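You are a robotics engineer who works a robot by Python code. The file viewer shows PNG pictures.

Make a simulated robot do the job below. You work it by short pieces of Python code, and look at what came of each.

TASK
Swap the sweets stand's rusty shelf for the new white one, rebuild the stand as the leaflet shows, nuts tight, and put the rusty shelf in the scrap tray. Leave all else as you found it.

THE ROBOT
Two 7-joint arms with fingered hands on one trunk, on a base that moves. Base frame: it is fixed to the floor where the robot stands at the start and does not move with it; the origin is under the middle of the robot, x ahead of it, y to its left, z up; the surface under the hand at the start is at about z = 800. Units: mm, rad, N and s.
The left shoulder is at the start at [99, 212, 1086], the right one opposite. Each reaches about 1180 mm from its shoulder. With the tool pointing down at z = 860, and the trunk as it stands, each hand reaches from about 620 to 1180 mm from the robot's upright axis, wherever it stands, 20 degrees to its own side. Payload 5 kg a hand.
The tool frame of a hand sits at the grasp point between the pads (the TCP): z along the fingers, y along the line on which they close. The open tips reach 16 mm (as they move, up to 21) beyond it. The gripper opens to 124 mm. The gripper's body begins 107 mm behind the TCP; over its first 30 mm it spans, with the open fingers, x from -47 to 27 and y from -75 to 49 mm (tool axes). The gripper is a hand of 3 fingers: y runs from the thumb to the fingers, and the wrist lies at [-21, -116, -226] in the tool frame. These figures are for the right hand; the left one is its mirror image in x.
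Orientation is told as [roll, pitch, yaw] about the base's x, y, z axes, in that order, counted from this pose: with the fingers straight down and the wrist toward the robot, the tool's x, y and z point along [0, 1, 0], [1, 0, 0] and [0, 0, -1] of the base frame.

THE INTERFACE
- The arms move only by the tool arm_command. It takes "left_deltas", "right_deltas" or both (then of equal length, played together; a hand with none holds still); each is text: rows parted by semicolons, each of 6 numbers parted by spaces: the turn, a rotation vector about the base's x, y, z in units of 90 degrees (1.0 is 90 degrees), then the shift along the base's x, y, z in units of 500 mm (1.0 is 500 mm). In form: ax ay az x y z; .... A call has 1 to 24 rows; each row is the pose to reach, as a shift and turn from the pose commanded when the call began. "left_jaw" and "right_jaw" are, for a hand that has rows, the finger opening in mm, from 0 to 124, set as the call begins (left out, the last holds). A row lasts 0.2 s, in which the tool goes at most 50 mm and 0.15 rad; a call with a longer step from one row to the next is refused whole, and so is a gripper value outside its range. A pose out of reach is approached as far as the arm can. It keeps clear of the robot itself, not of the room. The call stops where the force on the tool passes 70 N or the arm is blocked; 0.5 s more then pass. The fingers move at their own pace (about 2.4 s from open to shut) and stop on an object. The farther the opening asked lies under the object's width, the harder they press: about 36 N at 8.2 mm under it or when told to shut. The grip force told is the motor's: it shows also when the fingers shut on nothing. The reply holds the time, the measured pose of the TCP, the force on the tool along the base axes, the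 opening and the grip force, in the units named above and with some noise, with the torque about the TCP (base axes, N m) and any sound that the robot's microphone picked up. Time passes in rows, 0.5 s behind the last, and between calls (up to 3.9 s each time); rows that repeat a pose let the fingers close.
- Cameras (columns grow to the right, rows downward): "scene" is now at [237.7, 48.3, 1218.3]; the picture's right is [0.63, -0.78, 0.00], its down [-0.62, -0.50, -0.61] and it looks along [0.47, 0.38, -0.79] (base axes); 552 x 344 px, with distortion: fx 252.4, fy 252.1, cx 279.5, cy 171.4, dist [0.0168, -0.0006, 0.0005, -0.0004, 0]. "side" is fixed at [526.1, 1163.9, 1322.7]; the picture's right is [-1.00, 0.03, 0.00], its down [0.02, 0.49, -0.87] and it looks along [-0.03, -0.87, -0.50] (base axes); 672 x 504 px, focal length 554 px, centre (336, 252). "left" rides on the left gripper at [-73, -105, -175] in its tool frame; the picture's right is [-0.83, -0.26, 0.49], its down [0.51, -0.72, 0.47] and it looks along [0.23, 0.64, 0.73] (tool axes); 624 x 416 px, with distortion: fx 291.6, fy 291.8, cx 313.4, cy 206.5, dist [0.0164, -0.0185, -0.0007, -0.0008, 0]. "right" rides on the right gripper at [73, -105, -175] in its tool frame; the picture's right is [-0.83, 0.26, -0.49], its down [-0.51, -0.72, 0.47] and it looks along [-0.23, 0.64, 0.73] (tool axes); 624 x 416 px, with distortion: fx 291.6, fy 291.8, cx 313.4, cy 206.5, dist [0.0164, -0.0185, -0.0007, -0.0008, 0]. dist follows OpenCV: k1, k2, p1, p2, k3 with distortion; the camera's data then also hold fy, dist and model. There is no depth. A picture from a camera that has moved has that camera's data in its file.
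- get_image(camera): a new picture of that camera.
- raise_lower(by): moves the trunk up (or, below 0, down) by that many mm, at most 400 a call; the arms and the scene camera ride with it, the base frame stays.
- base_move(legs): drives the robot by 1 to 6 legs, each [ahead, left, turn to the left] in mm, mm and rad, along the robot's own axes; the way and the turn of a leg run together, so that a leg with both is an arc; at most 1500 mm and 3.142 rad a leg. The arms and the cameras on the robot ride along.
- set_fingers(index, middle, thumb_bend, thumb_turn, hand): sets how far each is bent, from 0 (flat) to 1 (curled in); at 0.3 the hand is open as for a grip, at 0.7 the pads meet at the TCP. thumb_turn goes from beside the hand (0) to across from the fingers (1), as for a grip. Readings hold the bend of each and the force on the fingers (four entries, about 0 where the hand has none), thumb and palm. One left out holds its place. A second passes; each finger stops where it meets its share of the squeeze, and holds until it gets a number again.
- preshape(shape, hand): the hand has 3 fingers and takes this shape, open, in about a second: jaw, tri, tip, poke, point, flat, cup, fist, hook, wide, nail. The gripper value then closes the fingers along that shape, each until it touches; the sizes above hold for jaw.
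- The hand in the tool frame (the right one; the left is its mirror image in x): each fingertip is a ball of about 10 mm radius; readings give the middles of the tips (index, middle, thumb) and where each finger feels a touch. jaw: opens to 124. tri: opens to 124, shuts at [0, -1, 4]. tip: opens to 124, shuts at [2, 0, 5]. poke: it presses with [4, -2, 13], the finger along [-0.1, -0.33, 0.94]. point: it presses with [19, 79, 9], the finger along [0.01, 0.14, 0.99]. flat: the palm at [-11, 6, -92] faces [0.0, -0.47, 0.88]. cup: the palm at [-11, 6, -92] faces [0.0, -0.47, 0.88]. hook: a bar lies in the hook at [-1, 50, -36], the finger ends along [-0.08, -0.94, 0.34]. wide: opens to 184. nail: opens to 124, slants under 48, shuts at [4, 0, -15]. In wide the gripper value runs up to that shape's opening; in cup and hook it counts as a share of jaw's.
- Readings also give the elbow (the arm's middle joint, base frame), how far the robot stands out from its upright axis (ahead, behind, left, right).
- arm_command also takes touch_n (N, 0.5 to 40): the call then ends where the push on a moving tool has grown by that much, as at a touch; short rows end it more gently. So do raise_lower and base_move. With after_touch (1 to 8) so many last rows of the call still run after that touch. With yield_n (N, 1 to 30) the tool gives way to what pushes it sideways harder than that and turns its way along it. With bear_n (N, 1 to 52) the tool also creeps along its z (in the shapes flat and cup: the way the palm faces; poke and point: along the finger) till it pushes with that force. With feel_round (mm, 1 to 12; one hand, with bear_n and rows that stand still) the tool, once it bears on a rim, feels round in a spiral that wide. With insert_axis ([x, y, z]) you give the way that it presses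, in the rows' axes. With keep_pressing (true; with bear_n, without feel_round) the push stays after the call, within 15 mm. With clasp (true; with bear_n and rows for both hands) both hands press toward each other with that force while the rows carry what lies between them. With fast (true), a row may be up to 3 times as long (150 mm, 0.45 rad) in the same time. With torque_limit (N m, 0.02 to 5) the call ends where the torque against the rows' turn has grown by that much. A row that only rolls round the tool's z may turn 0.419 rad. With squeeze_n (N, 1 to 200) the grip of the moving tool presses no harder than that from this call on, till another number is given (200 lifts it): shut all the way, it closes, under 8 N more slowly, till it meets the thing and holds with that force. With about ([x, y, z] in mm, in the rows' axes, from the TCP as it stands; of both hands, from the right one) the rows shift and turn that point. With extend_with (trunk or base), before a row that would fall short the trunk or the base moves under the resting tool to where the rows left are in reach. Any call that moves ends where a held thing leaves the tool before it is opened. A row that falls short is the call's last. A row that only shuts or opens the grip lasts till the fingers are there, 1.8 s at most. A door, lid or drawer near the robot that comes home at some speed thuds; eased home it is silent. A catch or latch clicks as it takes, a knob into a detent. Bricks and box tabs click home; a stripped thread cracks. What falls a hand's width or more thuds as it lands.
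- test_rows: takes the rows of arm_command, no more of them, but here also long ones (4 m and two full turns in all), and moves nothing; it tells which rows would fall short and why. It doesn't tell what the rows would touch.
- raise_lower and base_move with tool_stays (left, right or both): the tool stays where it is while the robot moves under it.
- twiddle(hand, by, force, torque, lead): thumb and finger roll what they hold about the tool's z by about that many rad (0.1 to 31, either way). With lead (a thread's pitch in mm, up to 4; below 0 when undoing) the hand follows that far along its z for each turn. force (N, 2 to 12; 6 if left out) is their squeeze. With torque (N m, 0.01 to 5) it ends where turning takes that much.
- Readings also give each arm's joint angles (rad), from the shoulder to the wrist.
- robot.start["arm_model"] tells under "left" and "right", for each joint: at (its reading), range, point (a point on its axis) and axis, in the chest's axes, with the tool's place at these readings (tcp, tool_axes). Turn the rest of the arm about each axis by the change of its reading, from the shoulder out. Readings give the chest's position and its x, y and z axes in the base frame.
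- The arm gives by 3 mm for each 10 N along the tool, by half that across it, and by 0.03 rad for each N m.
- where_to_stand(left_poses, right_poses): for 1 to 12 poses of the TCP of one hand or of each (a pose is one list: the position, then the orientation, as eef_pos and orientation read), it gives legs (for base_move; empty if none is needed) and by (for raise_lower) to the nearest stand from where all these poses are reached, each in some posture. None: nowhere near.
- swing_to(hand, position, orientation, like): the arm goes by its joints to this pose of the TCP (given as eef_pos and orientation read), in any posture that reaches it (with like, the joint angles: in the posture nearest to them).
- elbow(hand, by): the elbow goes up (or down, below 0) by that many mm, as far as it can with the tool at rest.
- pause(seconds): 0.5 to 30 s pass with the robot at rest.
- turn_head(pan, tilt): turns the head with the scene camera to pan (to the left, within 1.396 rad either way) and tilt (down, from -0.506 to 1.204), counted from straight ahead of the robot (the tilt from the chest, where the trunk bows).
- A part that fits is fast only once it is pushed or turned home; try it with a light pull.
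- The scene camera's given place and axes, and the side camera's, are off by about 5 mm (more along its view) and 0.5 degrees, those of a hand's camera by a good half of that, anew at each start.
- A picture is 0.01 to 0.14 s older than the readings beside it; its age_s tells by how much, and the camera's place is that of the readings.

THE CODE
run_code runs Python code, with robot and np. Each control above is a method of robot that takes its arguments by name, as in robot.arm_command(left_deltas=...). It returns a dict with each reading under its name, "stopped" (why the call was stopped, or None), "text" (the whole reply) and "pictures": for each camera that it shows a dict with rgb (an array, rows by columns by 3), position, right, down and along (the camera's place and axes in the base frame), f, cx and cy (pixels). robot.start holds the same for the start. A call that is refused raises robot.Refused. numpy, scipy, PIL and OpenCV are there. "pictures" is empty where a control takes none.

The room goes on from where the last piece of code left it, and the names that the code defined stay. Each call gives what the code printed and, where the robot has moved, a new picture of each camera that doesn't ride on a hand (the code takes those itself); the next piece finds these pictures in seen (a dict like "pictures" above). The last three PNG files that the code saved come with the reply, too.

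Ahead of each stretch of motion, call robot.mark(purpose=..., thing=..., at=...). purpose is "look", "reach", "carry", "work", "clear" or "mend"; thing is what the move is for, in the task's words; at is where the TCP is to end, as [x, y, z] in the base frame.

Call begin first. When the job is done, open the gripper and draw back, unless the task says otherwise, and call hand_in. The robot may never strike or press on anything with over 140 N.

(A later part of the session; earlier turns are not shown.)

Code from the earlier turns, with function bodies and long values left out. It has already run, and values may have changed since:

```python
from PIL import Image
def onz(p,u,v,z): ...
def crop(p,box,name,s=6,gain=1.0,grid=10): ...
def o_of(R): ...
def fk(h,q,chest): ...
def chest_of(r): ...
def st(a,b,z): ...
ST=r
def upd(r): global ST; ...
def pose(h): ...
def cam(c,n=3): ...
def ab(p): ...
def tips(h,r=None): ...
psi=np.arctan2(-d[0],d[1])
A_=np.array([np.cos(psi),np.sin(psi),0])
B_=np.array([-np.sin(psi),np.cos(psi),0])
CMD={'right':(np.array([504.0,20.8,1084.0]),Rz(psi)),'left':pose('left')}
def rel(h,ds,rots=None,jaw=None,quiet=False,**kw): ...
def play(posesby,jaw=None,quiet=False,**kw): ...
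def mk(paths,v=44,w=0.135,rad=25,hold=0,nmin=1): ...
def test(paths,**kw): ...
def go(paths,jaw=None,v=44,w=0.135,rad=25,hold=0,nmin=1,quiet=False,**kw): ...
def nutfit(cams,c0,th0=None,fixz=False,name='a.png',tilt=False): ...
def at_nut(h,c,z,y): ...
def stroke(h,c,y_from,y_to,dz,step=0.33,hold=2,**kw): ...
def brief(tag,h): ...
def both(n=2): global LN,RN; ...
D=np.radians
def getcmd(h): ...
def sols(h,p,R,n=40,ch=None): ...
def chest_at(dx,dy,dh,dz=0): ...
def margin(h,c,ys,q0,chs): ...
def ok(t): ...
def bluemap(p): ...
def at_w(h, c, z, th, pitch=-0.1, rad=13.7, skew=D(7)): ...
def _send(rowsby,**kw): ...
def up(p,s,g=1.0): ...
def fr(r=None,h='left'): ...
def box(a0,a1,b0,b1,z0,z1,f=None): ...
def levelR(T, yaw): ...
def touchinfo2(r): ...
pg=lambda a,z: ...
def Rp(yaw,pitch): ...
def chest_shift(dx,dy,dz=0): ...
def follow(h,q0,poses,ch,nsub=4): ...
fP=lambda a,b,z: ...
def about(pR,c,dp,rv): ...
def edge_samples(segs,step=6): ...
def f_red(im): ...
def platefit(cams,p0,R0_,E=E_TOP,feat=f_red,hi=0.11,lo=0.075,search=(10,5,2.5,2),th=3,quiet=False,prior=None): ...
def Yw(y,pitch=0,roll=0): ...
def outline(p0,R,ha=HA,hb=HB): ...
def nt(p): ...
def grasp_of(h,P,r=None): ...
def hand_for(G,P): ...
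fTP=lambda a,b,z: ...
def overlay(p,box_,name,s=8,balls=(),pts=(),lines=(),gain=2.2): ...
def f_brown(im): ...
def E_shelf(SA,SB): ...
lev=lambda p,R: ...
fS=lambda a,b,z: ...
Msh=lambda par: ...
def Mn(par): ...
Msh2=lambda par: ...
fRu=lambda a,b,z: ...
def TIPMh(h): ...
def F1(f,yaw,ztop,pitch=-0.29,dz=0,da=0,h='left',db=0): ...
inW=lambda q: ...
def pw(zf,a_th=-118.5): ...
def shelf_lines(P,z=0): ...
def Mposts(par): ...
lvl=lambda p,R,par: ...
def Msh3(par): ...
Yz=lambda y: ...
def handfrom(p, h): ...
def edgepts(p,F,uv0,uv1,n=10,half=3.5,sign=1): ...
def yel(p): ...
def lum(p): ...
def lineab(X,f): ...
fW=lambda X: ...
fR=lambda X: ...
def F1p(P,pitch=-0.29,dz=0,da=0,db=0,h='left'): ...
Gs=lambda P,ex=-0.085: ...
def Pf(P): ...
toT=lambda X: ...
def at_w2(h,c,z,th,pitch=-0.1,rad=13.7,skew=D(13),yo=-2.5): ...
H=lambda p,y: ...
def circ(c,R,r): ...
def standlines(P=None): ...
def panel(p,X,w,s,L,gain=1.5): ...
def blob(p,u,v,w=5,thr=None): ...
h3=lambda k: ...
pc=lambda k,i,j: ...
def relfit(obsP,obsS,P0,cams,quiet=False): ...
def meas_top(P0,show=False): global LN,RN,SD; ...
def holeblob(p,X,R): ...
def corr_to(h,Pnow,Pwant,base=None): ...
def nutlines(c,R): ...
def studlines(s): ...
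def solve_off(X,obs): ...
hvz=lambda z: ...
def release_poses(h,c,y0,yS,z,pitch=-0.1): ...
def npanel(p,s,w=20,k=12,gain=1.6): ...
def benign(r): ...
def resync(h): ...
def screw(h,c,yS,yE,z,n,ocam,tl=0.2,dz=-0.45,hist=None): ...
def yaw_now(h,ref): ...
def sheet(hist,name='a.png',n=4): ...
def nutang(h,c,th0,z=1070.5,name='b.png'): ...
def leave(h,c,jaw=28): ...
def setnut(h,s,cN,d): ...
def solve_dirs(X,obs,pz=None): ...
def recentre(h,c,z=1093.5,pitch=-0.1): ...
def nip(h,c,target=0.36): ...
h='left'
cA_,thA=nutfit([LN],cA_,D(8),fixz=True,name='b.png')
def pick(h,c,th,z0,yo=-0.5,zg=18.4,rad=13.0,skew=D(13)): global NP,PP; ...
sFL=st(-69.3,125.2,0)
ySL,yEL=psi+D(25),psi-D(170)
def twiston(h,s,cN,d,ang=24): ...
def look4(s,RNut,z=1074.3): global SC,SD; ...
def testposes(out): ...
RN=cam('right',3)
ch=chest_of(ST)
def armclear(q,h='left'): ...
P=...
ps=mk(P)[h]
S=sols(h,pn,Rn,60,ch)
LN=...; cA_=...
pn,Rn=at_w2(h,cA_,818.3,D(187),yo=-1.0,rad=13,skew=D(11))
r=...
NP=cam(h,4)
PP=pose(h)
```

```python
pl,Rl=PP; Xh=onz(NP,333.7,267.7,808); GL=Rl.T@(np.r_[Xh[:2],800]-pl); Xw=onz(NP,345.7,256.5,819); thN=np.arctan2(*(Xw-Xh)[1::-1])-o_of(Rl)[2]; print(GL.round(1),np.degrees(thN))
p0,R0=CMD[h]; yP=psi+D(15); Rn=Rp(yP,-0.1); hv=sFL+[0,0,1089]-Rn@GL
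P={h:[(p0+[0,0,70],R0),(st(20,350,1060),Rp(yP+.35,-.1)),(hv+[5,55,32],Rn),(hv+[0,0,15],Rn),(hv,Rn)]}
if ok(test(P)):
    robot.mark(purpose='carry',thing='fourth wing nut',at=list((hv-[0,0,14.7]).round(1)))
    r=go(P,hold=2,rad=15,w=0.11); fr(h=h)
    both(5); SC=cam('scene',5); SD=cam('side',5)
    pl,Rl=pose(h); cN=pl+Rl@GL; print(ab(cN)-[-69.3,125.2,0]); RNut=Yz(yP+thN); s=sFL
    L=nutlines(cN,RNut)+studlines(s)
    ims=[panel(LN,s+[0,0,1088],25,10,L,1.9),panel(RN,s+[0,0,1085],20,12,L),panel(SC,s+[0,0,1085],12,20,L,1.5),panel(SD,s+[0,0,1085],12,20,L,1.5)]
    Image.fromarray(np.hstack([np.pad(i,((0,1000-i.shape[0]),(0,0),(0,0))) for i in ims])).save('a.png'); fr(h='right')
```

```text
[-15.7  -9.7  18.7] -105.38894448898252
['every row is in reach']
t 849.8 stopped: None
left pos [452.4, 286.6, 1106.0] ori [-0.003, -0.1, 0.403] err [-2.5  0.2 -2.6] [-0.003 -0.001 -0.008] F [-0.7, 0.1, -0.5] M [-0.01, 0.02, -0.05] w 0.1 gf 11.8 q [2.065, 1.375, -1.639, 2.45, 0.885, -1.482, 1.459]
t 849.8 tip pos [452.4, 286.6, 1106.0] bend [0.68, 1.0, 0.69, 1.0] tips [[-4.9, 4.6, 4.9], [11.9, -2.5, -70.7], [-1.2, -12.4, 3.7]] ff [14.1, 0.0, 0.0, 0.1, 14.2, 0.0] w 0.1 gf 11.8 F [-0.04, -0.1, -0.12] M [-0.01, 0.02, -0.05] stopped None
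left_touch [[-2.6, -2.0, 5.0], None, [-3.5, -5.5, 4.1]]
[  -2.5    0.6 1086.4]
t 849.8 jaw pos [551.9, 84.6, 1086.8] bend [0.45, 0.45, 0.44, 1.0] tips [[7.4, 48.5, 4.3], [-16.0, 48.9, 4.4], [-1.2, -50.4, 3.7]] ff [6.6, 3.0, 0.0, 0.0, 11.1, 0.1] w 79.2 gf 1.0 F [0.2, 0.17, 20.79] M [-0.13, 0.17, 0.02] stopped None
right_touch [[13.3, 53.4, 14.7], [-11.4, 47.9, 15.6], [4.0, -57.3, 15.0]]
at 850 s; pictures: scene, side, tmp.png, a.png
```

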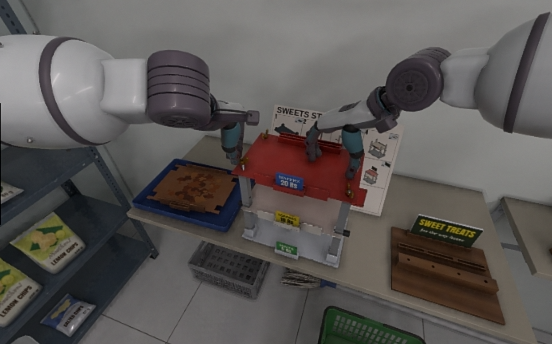

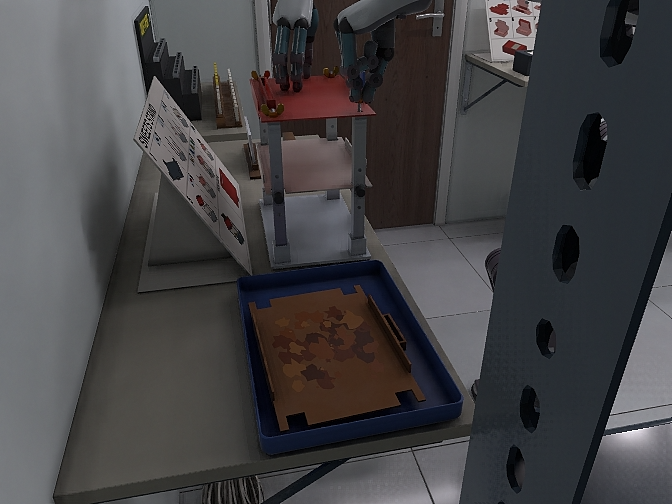

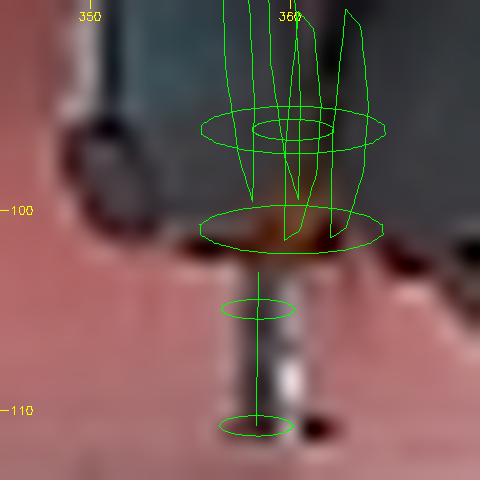

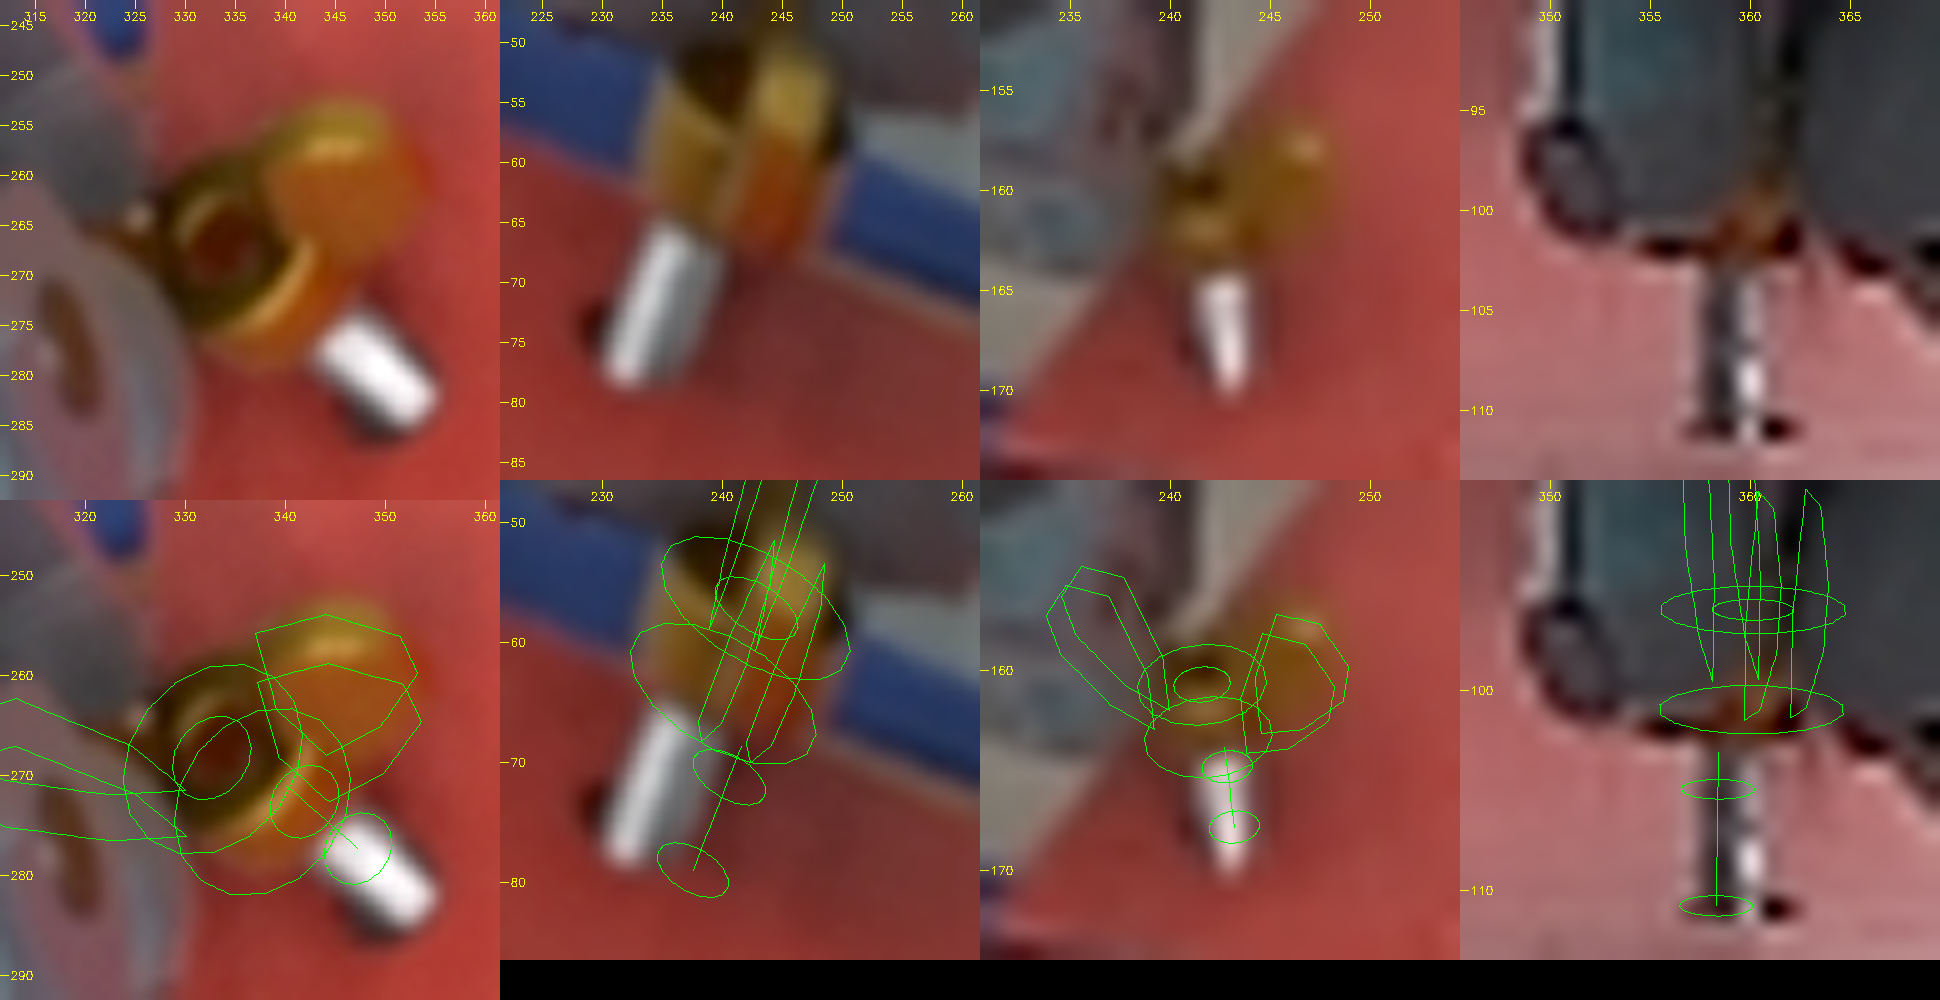

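```python
d=solve_off(cN+[0,0,4],[(LN,(-3.0,-6.2),.8),(RN,(4.4,.5),.6),(SC,(0.2,-2.0),.4)])
e=cN+d-s; print(e.round(1), ab(cN+d)-[-69.3,125.2,0])
GL2=Rl.T@(cN+d-pl); print(GL2.round(1))
tg=s+[0,0,1085.5]-Rn@GL2; print(tg-CMD[h][0])
r=play({h:[(tg+[0,0,z_],Rn) for z_ in (2,.7,0,0)]},touch_n=2.5)
both(5); SC=cam('scene',5); SD=cam('side',5)
pl,Rl=pose(h); cN=pl+Rl@GL; L=nutlines(cN,RNut)+studlines(s); print(ab(cN)-[-69.3,125.2,0])
ims=[panel(LN,s+[0,0,1088],25,10,L,1.9),panel(RN,s+[0,0,1085],20,12,L),panel(SC,s+[0,0,1085],12,20,L,1.5),panel(SD,s+[0,0,1085],12,20,L,1.5)]
Image.fromarray(np.hstack([np.pad(i,((0,1000-i.shape[0]),(0,0),(0,0))) for i in ims])).save('a.png')
```

```text
off [4.2 2.1 1.2] sd [0.44 0.81 0.79] res [ 0.5  0.7  1.2 -0.6  0.1  0.9]
[   1.6    2.2 1087.6] [   1.9    2.  1087.6]
[-15.5  -4.9  18. ]
[-4.18037871 -2.09358839 -4.66529027]
t 850.8 stopped: None
left pos [450.0, 284.0, 1103.1] ori [-0.003, -0.1, 0.403] err [-0.7 -0.3 -0.8] [-0.003 -0.001 -0.008] F [0.0, 0.5, 0.3] M [-0.01, -0.01, 0.0] w 0.1 gf 11.6 q [2.059, 1.377, -1.641, 2.459, 0.878, -1.485, 1.468]
[  -5.3   -1.7 1083.5]
at 851 s; pictures: scene, side, tmp.png, a.png
```

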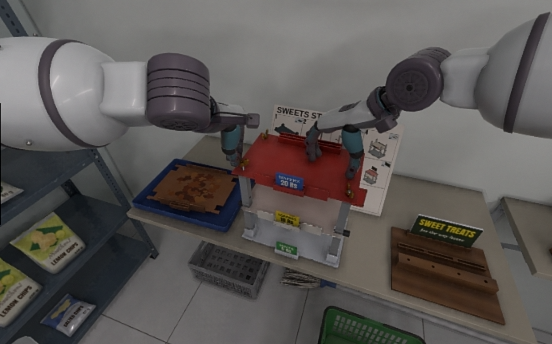

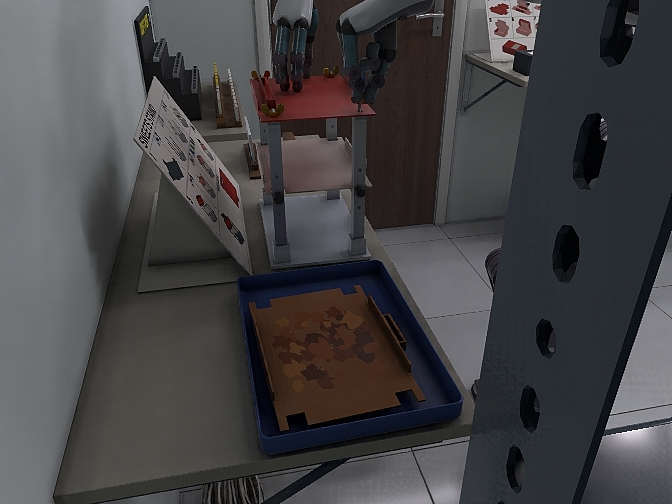

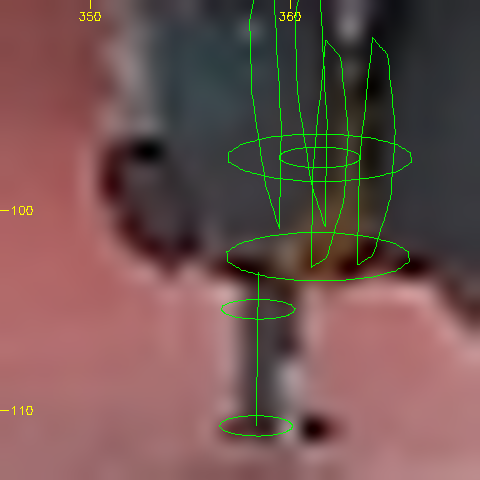

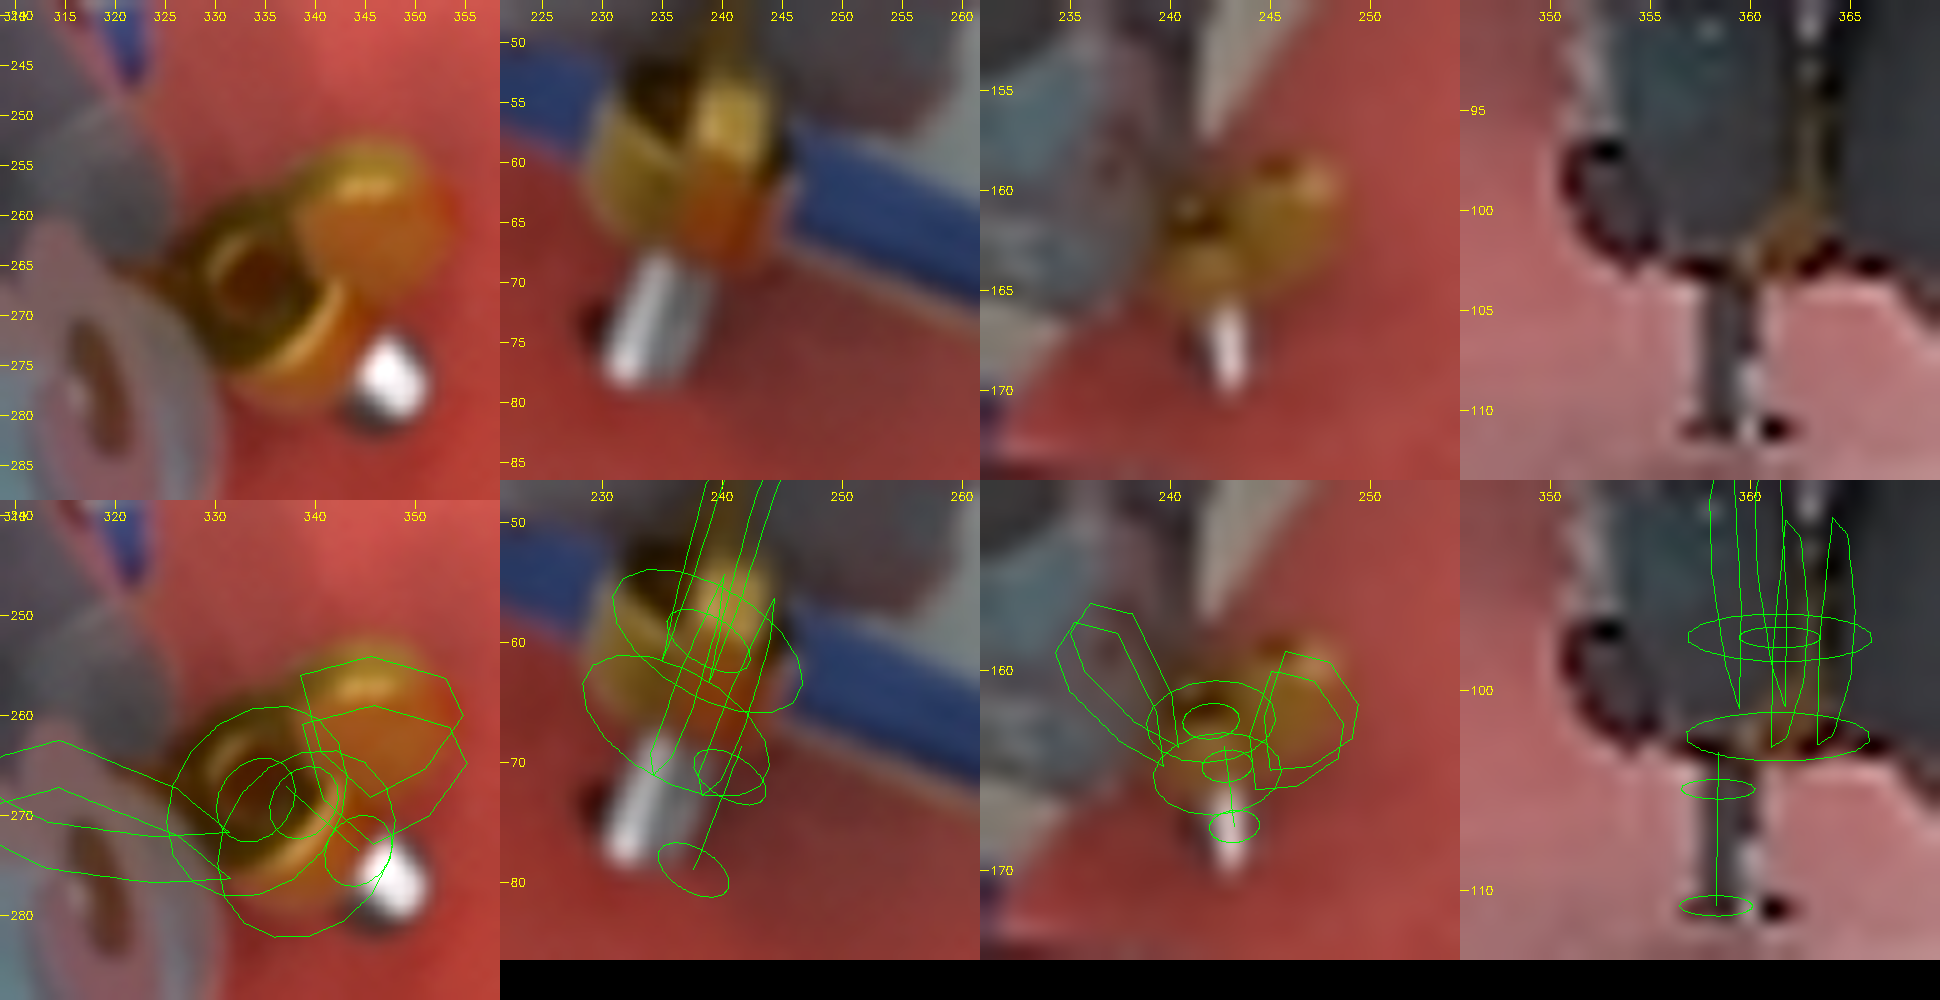

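```python
e=solve_dirs(s+[0,0,1083],[(RN,(1,0),-1.4,.5),(RN,(0,1),-1.6,1),(LN,(1,0),-1.1,.7),(LN,(0,1),.3,.7),(SC,(1,0),-.9,.4),(SC,(0,1),-.8,.6),(SD,(1,0),1.0,.6)],pz=(1.7,1))
p0,Rn=CMD[h]; c_=np.r_[-e[:2],0]
r=play({h:[(p0+c_*f+[0,0,z_],Rn) for f,z_ in ((1,0),(1,-.7))]},touch_n=2.5,quiet=True); brief('near',h)
if r['stopped']: resync(h)
p0,Rn=CMD[h]; cA=np.r_[s[:2],1083]; ps=[]; n=12
for k in range(1,n+1):
    f=k/n; rr=0.9*np.sin(np.pi*min(1,f*1.3))**.7 if f<1/1.3 else 0; a=2*np.pi*1.8*f
    ps.append(about((p0,Rn),cA,[rr*np.cos(a),rr*np.sin(a),0],[0,0,-D(24)*f]))
r=play({h:ps},bear_n=2.0,quiet=True); brief('twist',h)
CMD[h]=(getcmd(h),pose(h)[1] if r['stopped'] else ps[-1][1]); print('sank',(CMD[h][0]-p0)[2].round(1))
look4(s,Yz(yP+thN-D(24)))
```

```text
off [-1.6 -0.   1.7] sd [0.4  0.66 0.74] res [ 0.9 -0.7 -0.2  0.9  1.2  1.  -0.   0. ]
near t 851.7 stop None z 1102.7 err [-1.2 -1.6 -0.5] F [0.0, 0.5, -0.5] Mz -0.03 w 0.1 touch [[-2.5, -1.3, 5.0], None, [-2.8, -5.4, 4.4]] ff [14.2  0.1 14.2] []
twist t 854.5 stop None z 1092.9 err [-0.  0.  0.] F [-0.2, 0.0, 0.0] Mz -0.01 w 0.1 touch [[-3.3, -1.9, 4.7], None, [-3.3, -6.6, 4.0]] ff [14.3  0.  14.3] []
sank -9.5
at 855 s; pictures: scene, side, tmp.png, a.png
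```

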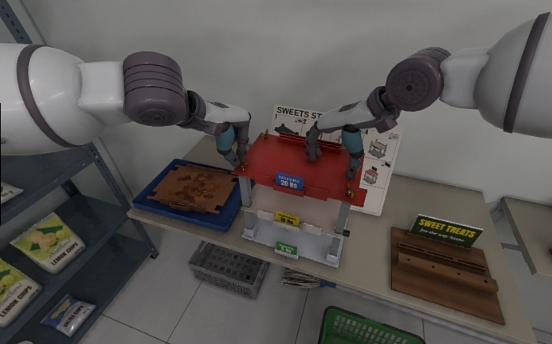

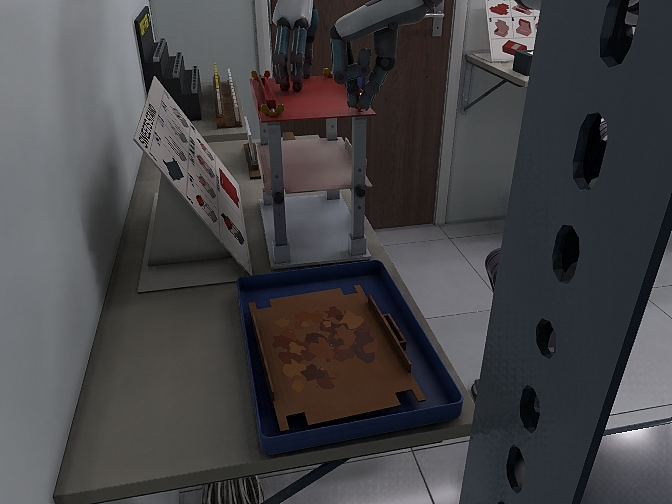

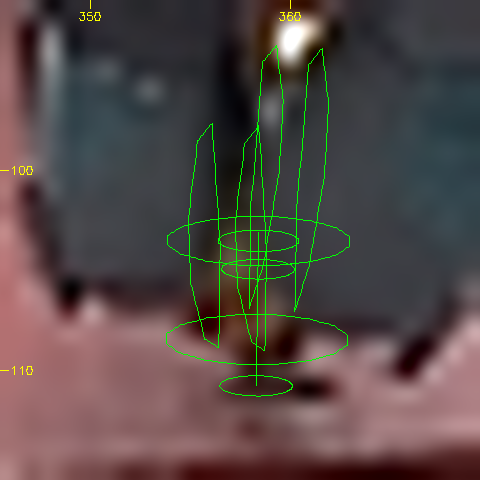

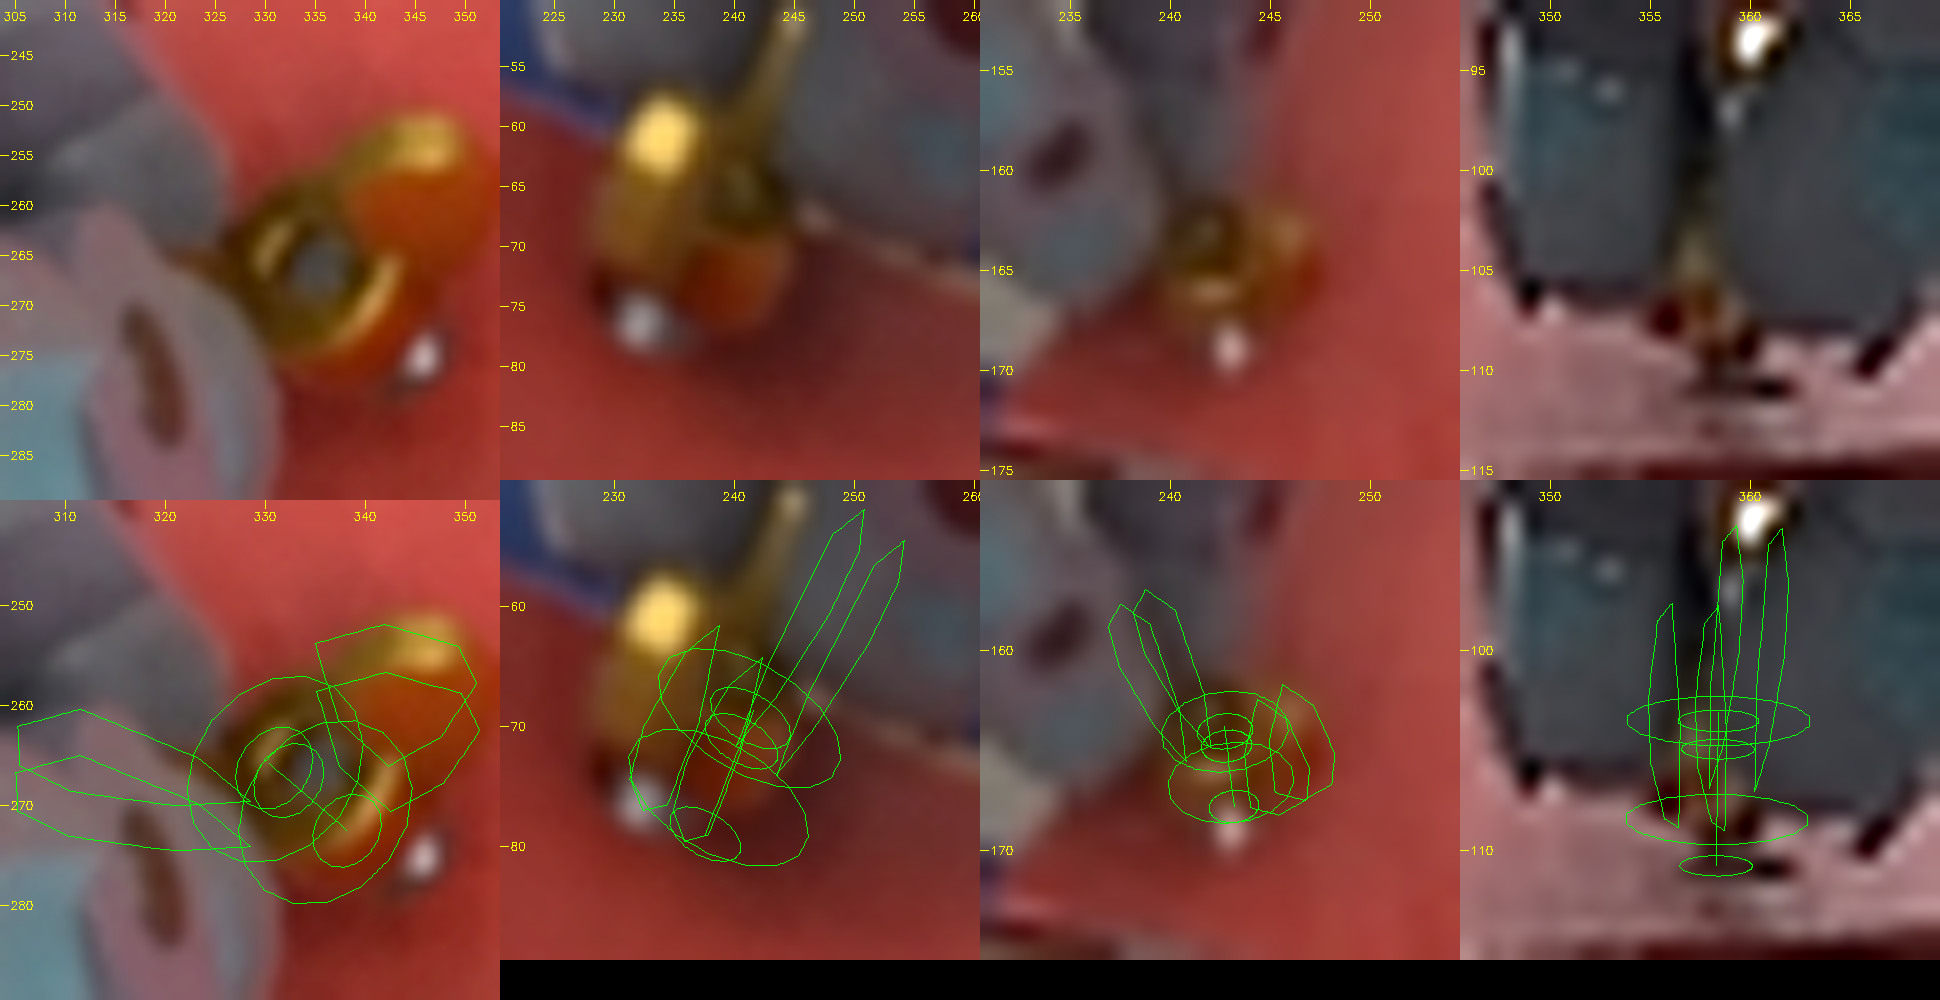

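```python
cS=sFL-1.3*A_-0.7*B_
robot.mark(purpose='work',thing='front left wing nut',at=list(at_nut(h,cS,1089.5,yEL)[0].round(1)))
y0=recentre(h,cS); z=1093.5; print(np.degrees(y0-psi),ST['left_joint angles'])
t1=testposes({h:[at_nut(h,cS,z,y) for y in np.linspace(y0,yEL,8)]+[at_nut(h,cS,z+25,y) for y in np.linspace(yEL,ySL,10)]+[at_nut(h,cS,1089.5,ySL)]})
if ok(t1) and not ST['stopped']:
    hist=[npanel(cam('right',3),cS)]
    r=stroke(h,cS,y0,yEL,-0.3,step=0.3,hold=0,torque_limit=0.15,jaw={h:21}); brief('turn 0',h); z-=0.3; print(ST['left_joint angles'],ST['left_elbow'])
    if r['stopped']: resync(h)
    hist.append(npanel(cam('right',3),cS))
    if benign(r):
        z,why=screw(h,cS,ySL,yEL,z,2,'right',hist=hist,tl=0.15); print(z,why)
    sheet(hist)
```

```text
centre t 856.9 stop None z 1094.2 err [ 0.6 -0.9  0.7] F [1.2, 0.9, 0.1] Mz -0.04 w 26.0 touch None ff [0.1 0.  0. ] []
-9.000000000000023 [2.035, 1.429, -1.604, 2.377, 1.096, -1.204, 0.981]
['every row is in reach']
turn 0 t 859.6 stop None z 1094.4 err [-0.4  0.2  1.2] F [-1.4, -2.3, 1.0] Mz 0.03 w 20.1 touch [[-7.3, 8.1, 3.4], None, None] ff [2.5 0.  0.2] []
[1.976, 1.023, -1.557, 1.785, 2.175, -1.909, -2.0] [218.7, 545.2, 1302.2]
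turn yaw -170 t 866.1 stop None z 1093.8 err [ 0. -1.  1.] F [0.1, -0.9, -0.3] Mz 0.03 w 17.4 touch [[-8.4, 13.9, 4.7], None, None] ff [1.4 0.  0.3] []
turn yaw -170 t 872.8 stop None z 1094.4 err [ 1.5 -0.8  2.1] F [0.5, -0.7, 0.7] Mz 0.03 w 17.8 touch [[-8.6, 13.9, 5.2], None, [7.0, -13.7, 3.9]] ff [1.4 0.  0.9] []
1092.3 None
at 873 s; pictures: scene, side, tmp.png, a.png
```

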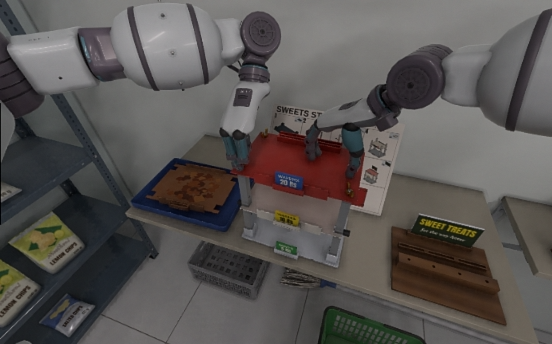

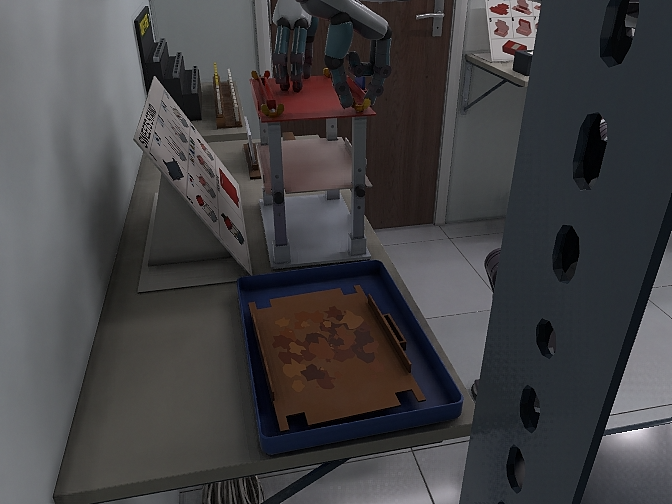

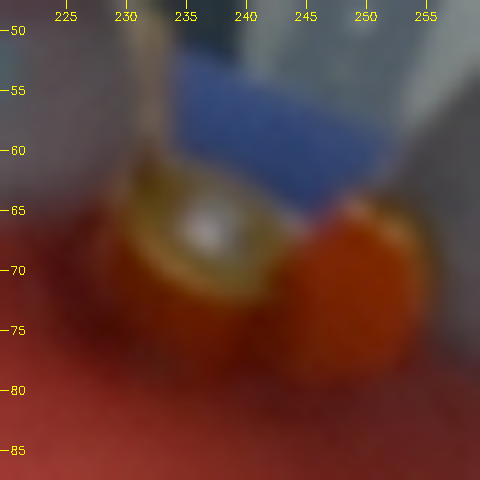

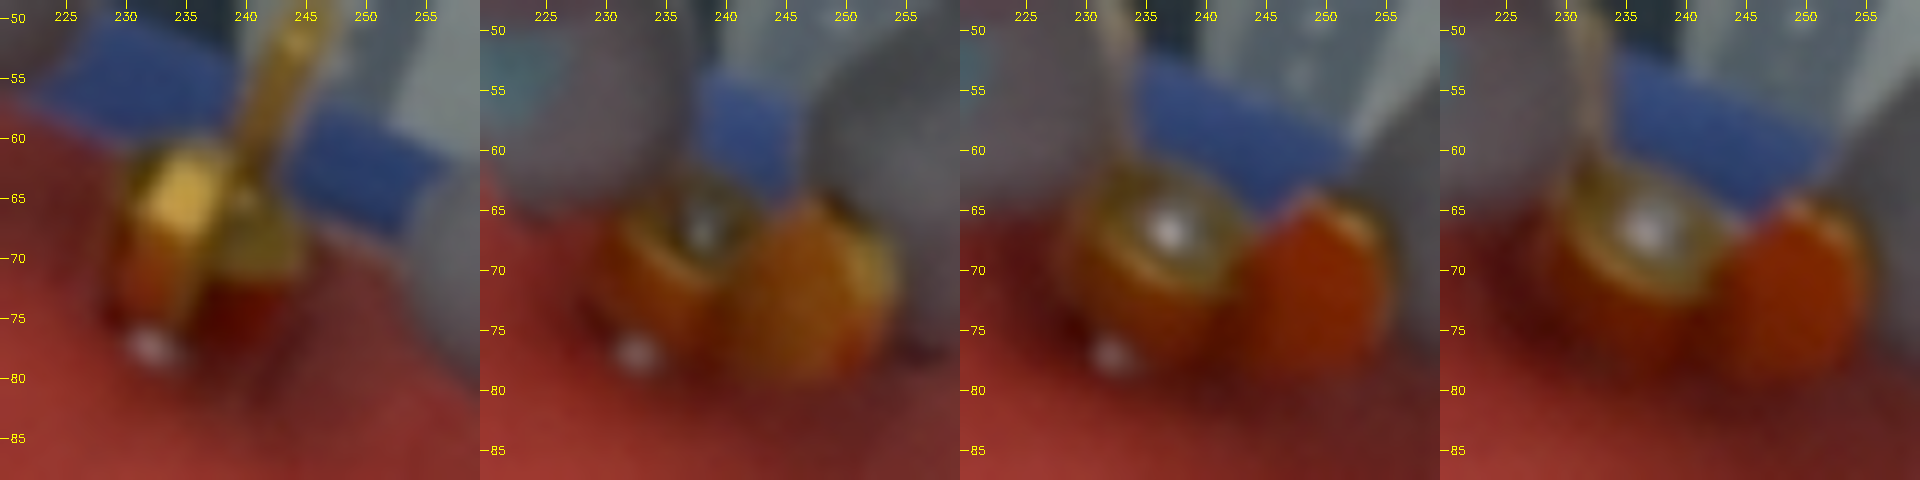

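```python
hist=[]
z,why=screw(h,cS,ySL,yEL,z,7,'right',hist=hist,tl=0.15); print(z,why); sheet(hist); print(ST['left_joint angles'],touchinfo2(ST))
y=yaw_now(h,psi-1.3)
for dy in (20,30,40): print(round(np.degrees(y-psi))-dy,end=' '); t=testposes({h:[at_nut(h,cS,1089.3,y-D(dy)*f) for f in (.33,.66,1)]})
```

```text
turn yaw -170 t 879.2 stop None z 1091.5 err [ 1.4 -0.9 -0.3] F [-1.3, -0.6, -0.8] Mz 0.08 w 24.0 touch [[-8.4, 13.4, 4.5], None, [7.0, -13.5, 2.8]] ff [1.9 0.  0.9] []
turn yaw -170 t 885.9 stop None z 1091.9 err [ 1.8 -1.9  0.5] F [-0.3, 0.2, 1.3] Mz 0.02 w 19.8 touch [[-8.8, 14.2, 6.3], None, [5.1, -13.8, 2.7]] ff [1.5 0.  0.8] []
turn yaw -170 t 892.4 stop None z 1090.8 err [ 2.1 -0.1 -0.1] F [-0.5, -1.7, -0.1] Mz 0.05 w 17.3 touch [[-7.8, 14.5, 6.1], None, [6.3, -12.9, 3.7]] ff [2.1 0.  0.4] []
turn yaw -170 t 899.0 stop None z 1091.9 err [-0.1  0.2  1.4] F [0.1, -1.3, -1.1] Mz 0.01 w 18.9 touch [[-8.1, 14.8, 5.1], None, [8.5, -14.6, 3.9]] ff [1.7 0.  0.4] []
turn yaw -170 t 905.5 stop None z 1090.4 err [-0.7 -0.9  0.4] F [0.6, -1.4, -0.2] Mz 0.01 w 16.2 touch [[-8.9, 13.1, 6.5], None, [8.0, -13.0, 2.7]] ff [1.5 0.  0.9] []
turn yaw -165 t 912.5 stop stopped in row 12 (left hand): the torque grew by the amount asked; the commanded pose is now the measured one z 1089.7 err [ 0.5 -0.6  0.3] F [3.2, -4.2, 1.0] Mz 0.08 w 20.1 touch None ff [0.  0.  0.1] []
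1089.5999999999997 torque
[2.168, 1.025, -1.808, 1.787, 2.251, -1.772, -1.997] ["left joints allow a turn about the tool's z of: [1.222, -4.538]", 'stopped in row 12 (left hand): the torque grew by the amount asked; the commanded pose is now the measured one']
-185 ['every row is in reach']
-195 ['every row is in reach']
-205 ['every row is in reach']
at 914 s; pictures: scene, side, tmp.png, a.png
```

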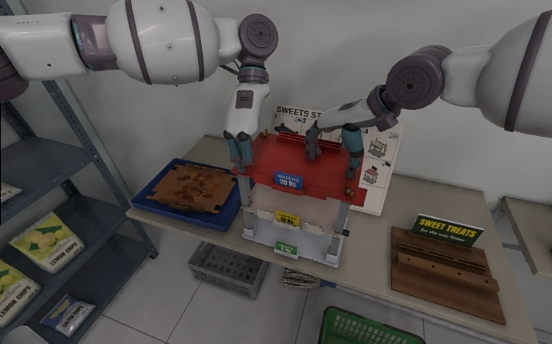

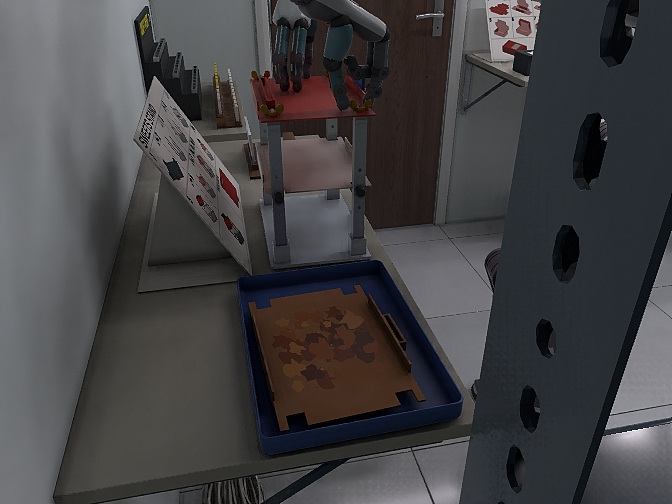

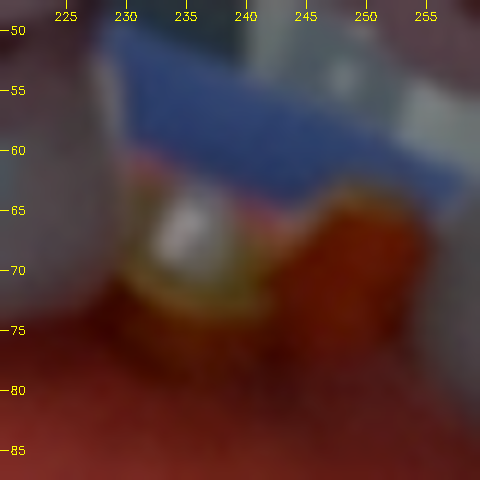

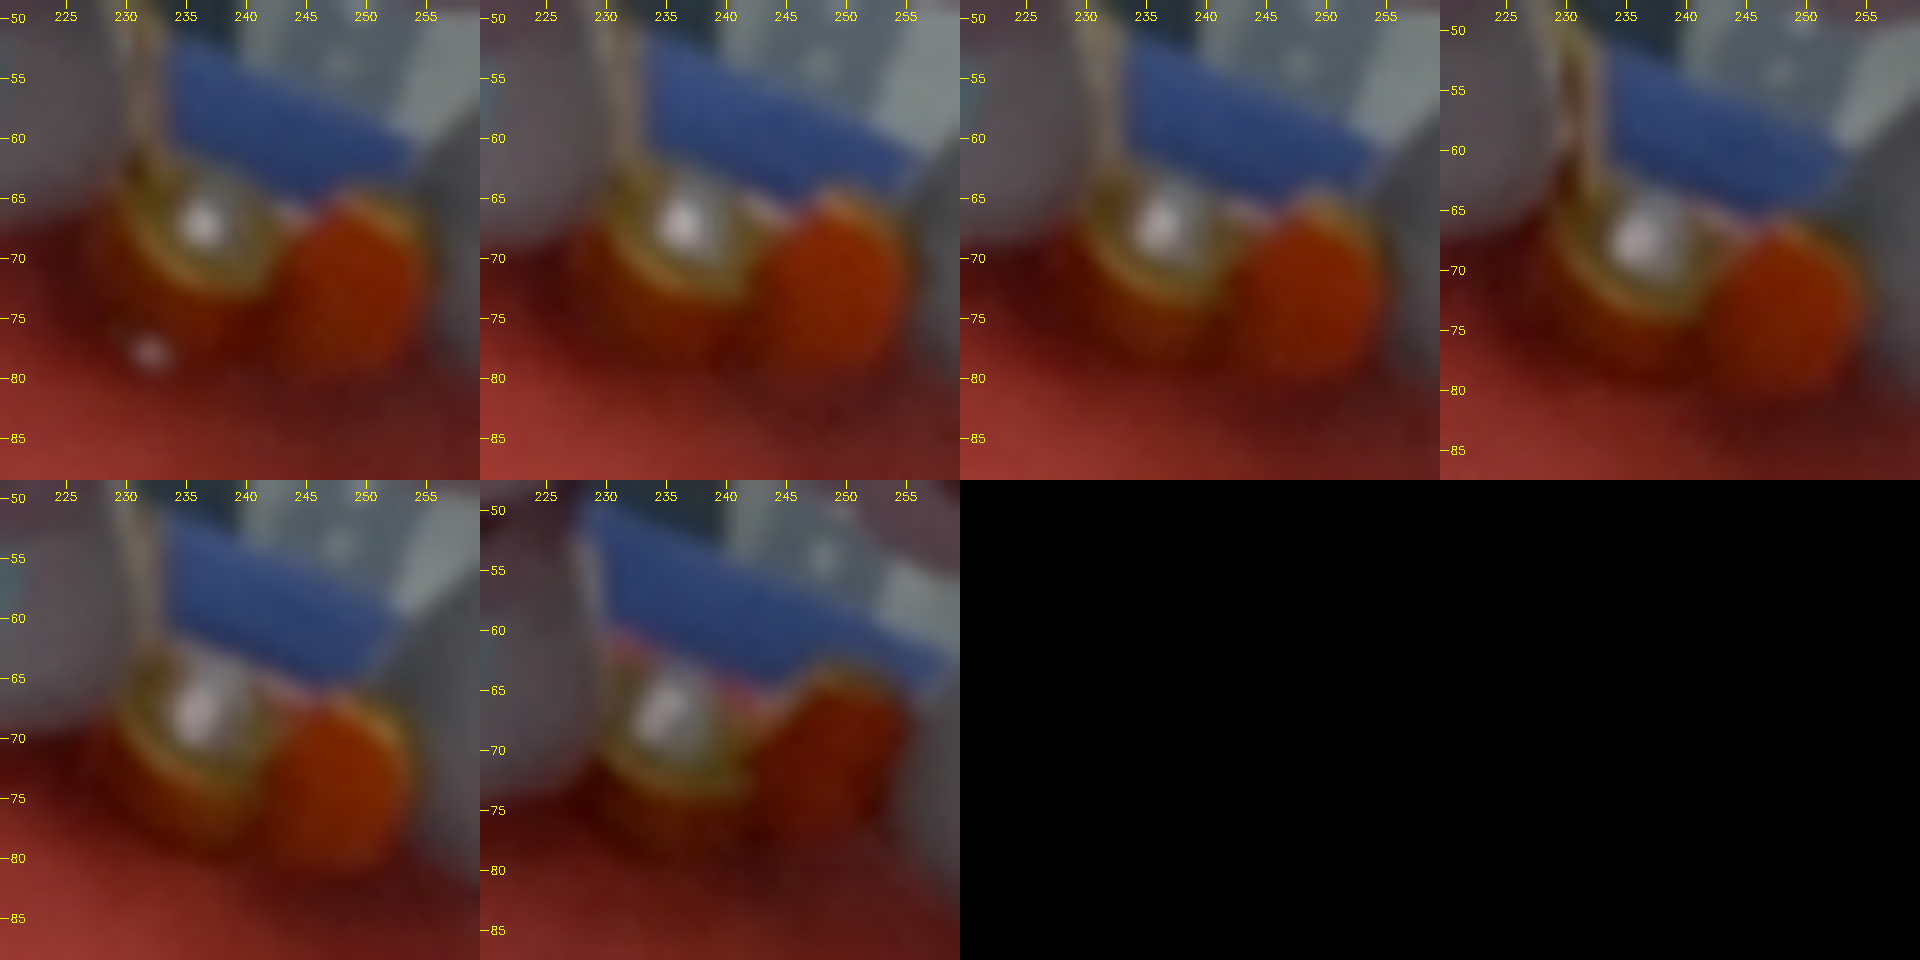

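```python
r=upd(robot.pause(seconds=0.5)); fr(h='left'); fr(h='right'); print(r['left_joint angles'],r['left_orientation'],touchinfo2(r))
both(4); SD=cam('side',4); SC=cam('scene',4)
L=nutlines(np.r_[cS[:2],1070.5],Yz(psi+D(-195)))
overlay(LN,(270,220,370,320),'a.png',10,tips('left'),lines=L); crop(SD,(310,40,410,130),'b.png',10,1.5); Image.fromarray(up(RN,2,1.3)).save('c.png')
```

```text
t 918.4 tip pos [457.8, 261.9, 1089.6] bend [0.61, 0.93, 0.63, 1.0] tips [[-1.9, 20.9, 5.7], [12.4, -3.7, -57.5], [-0.1, -22.4, 4.6]] ff [0.1, 0.0, 0.0, 0.1, 0.0, 0.0] w 20.1 gf 0.1 F [3.7, -4.21, 2.15] M [0.1, 0.06, 0.04] stopped None
t 918.4 jaw pos [552.0, 84.2, 1086.8] bend [0.44, 0.44, 0.44, 0.99] tips [[9.1, 49.5, 5.7], [-14.8, 49.9, 4.1], [0.5, -50.2, 3.9]] ff [0.3, 0.9, 0.0, 0.0, 0.3, 0.0] w 80.2 gf 0.4 F [-0.91, 1.69, 19.67] M [-0.16, 0.06, 0.03] stopped None
right_touch [[13.4, 53.9, 15.3], [-14.8, 49.0, 15.5], None]
[2.166, 1.025, -1.808, 1.787, 2.251, -1.773, -1.997] [0.008, 0.003, -2.73] []
at 920 s; pictures: scene, side, a.png, b.png, c.png
```

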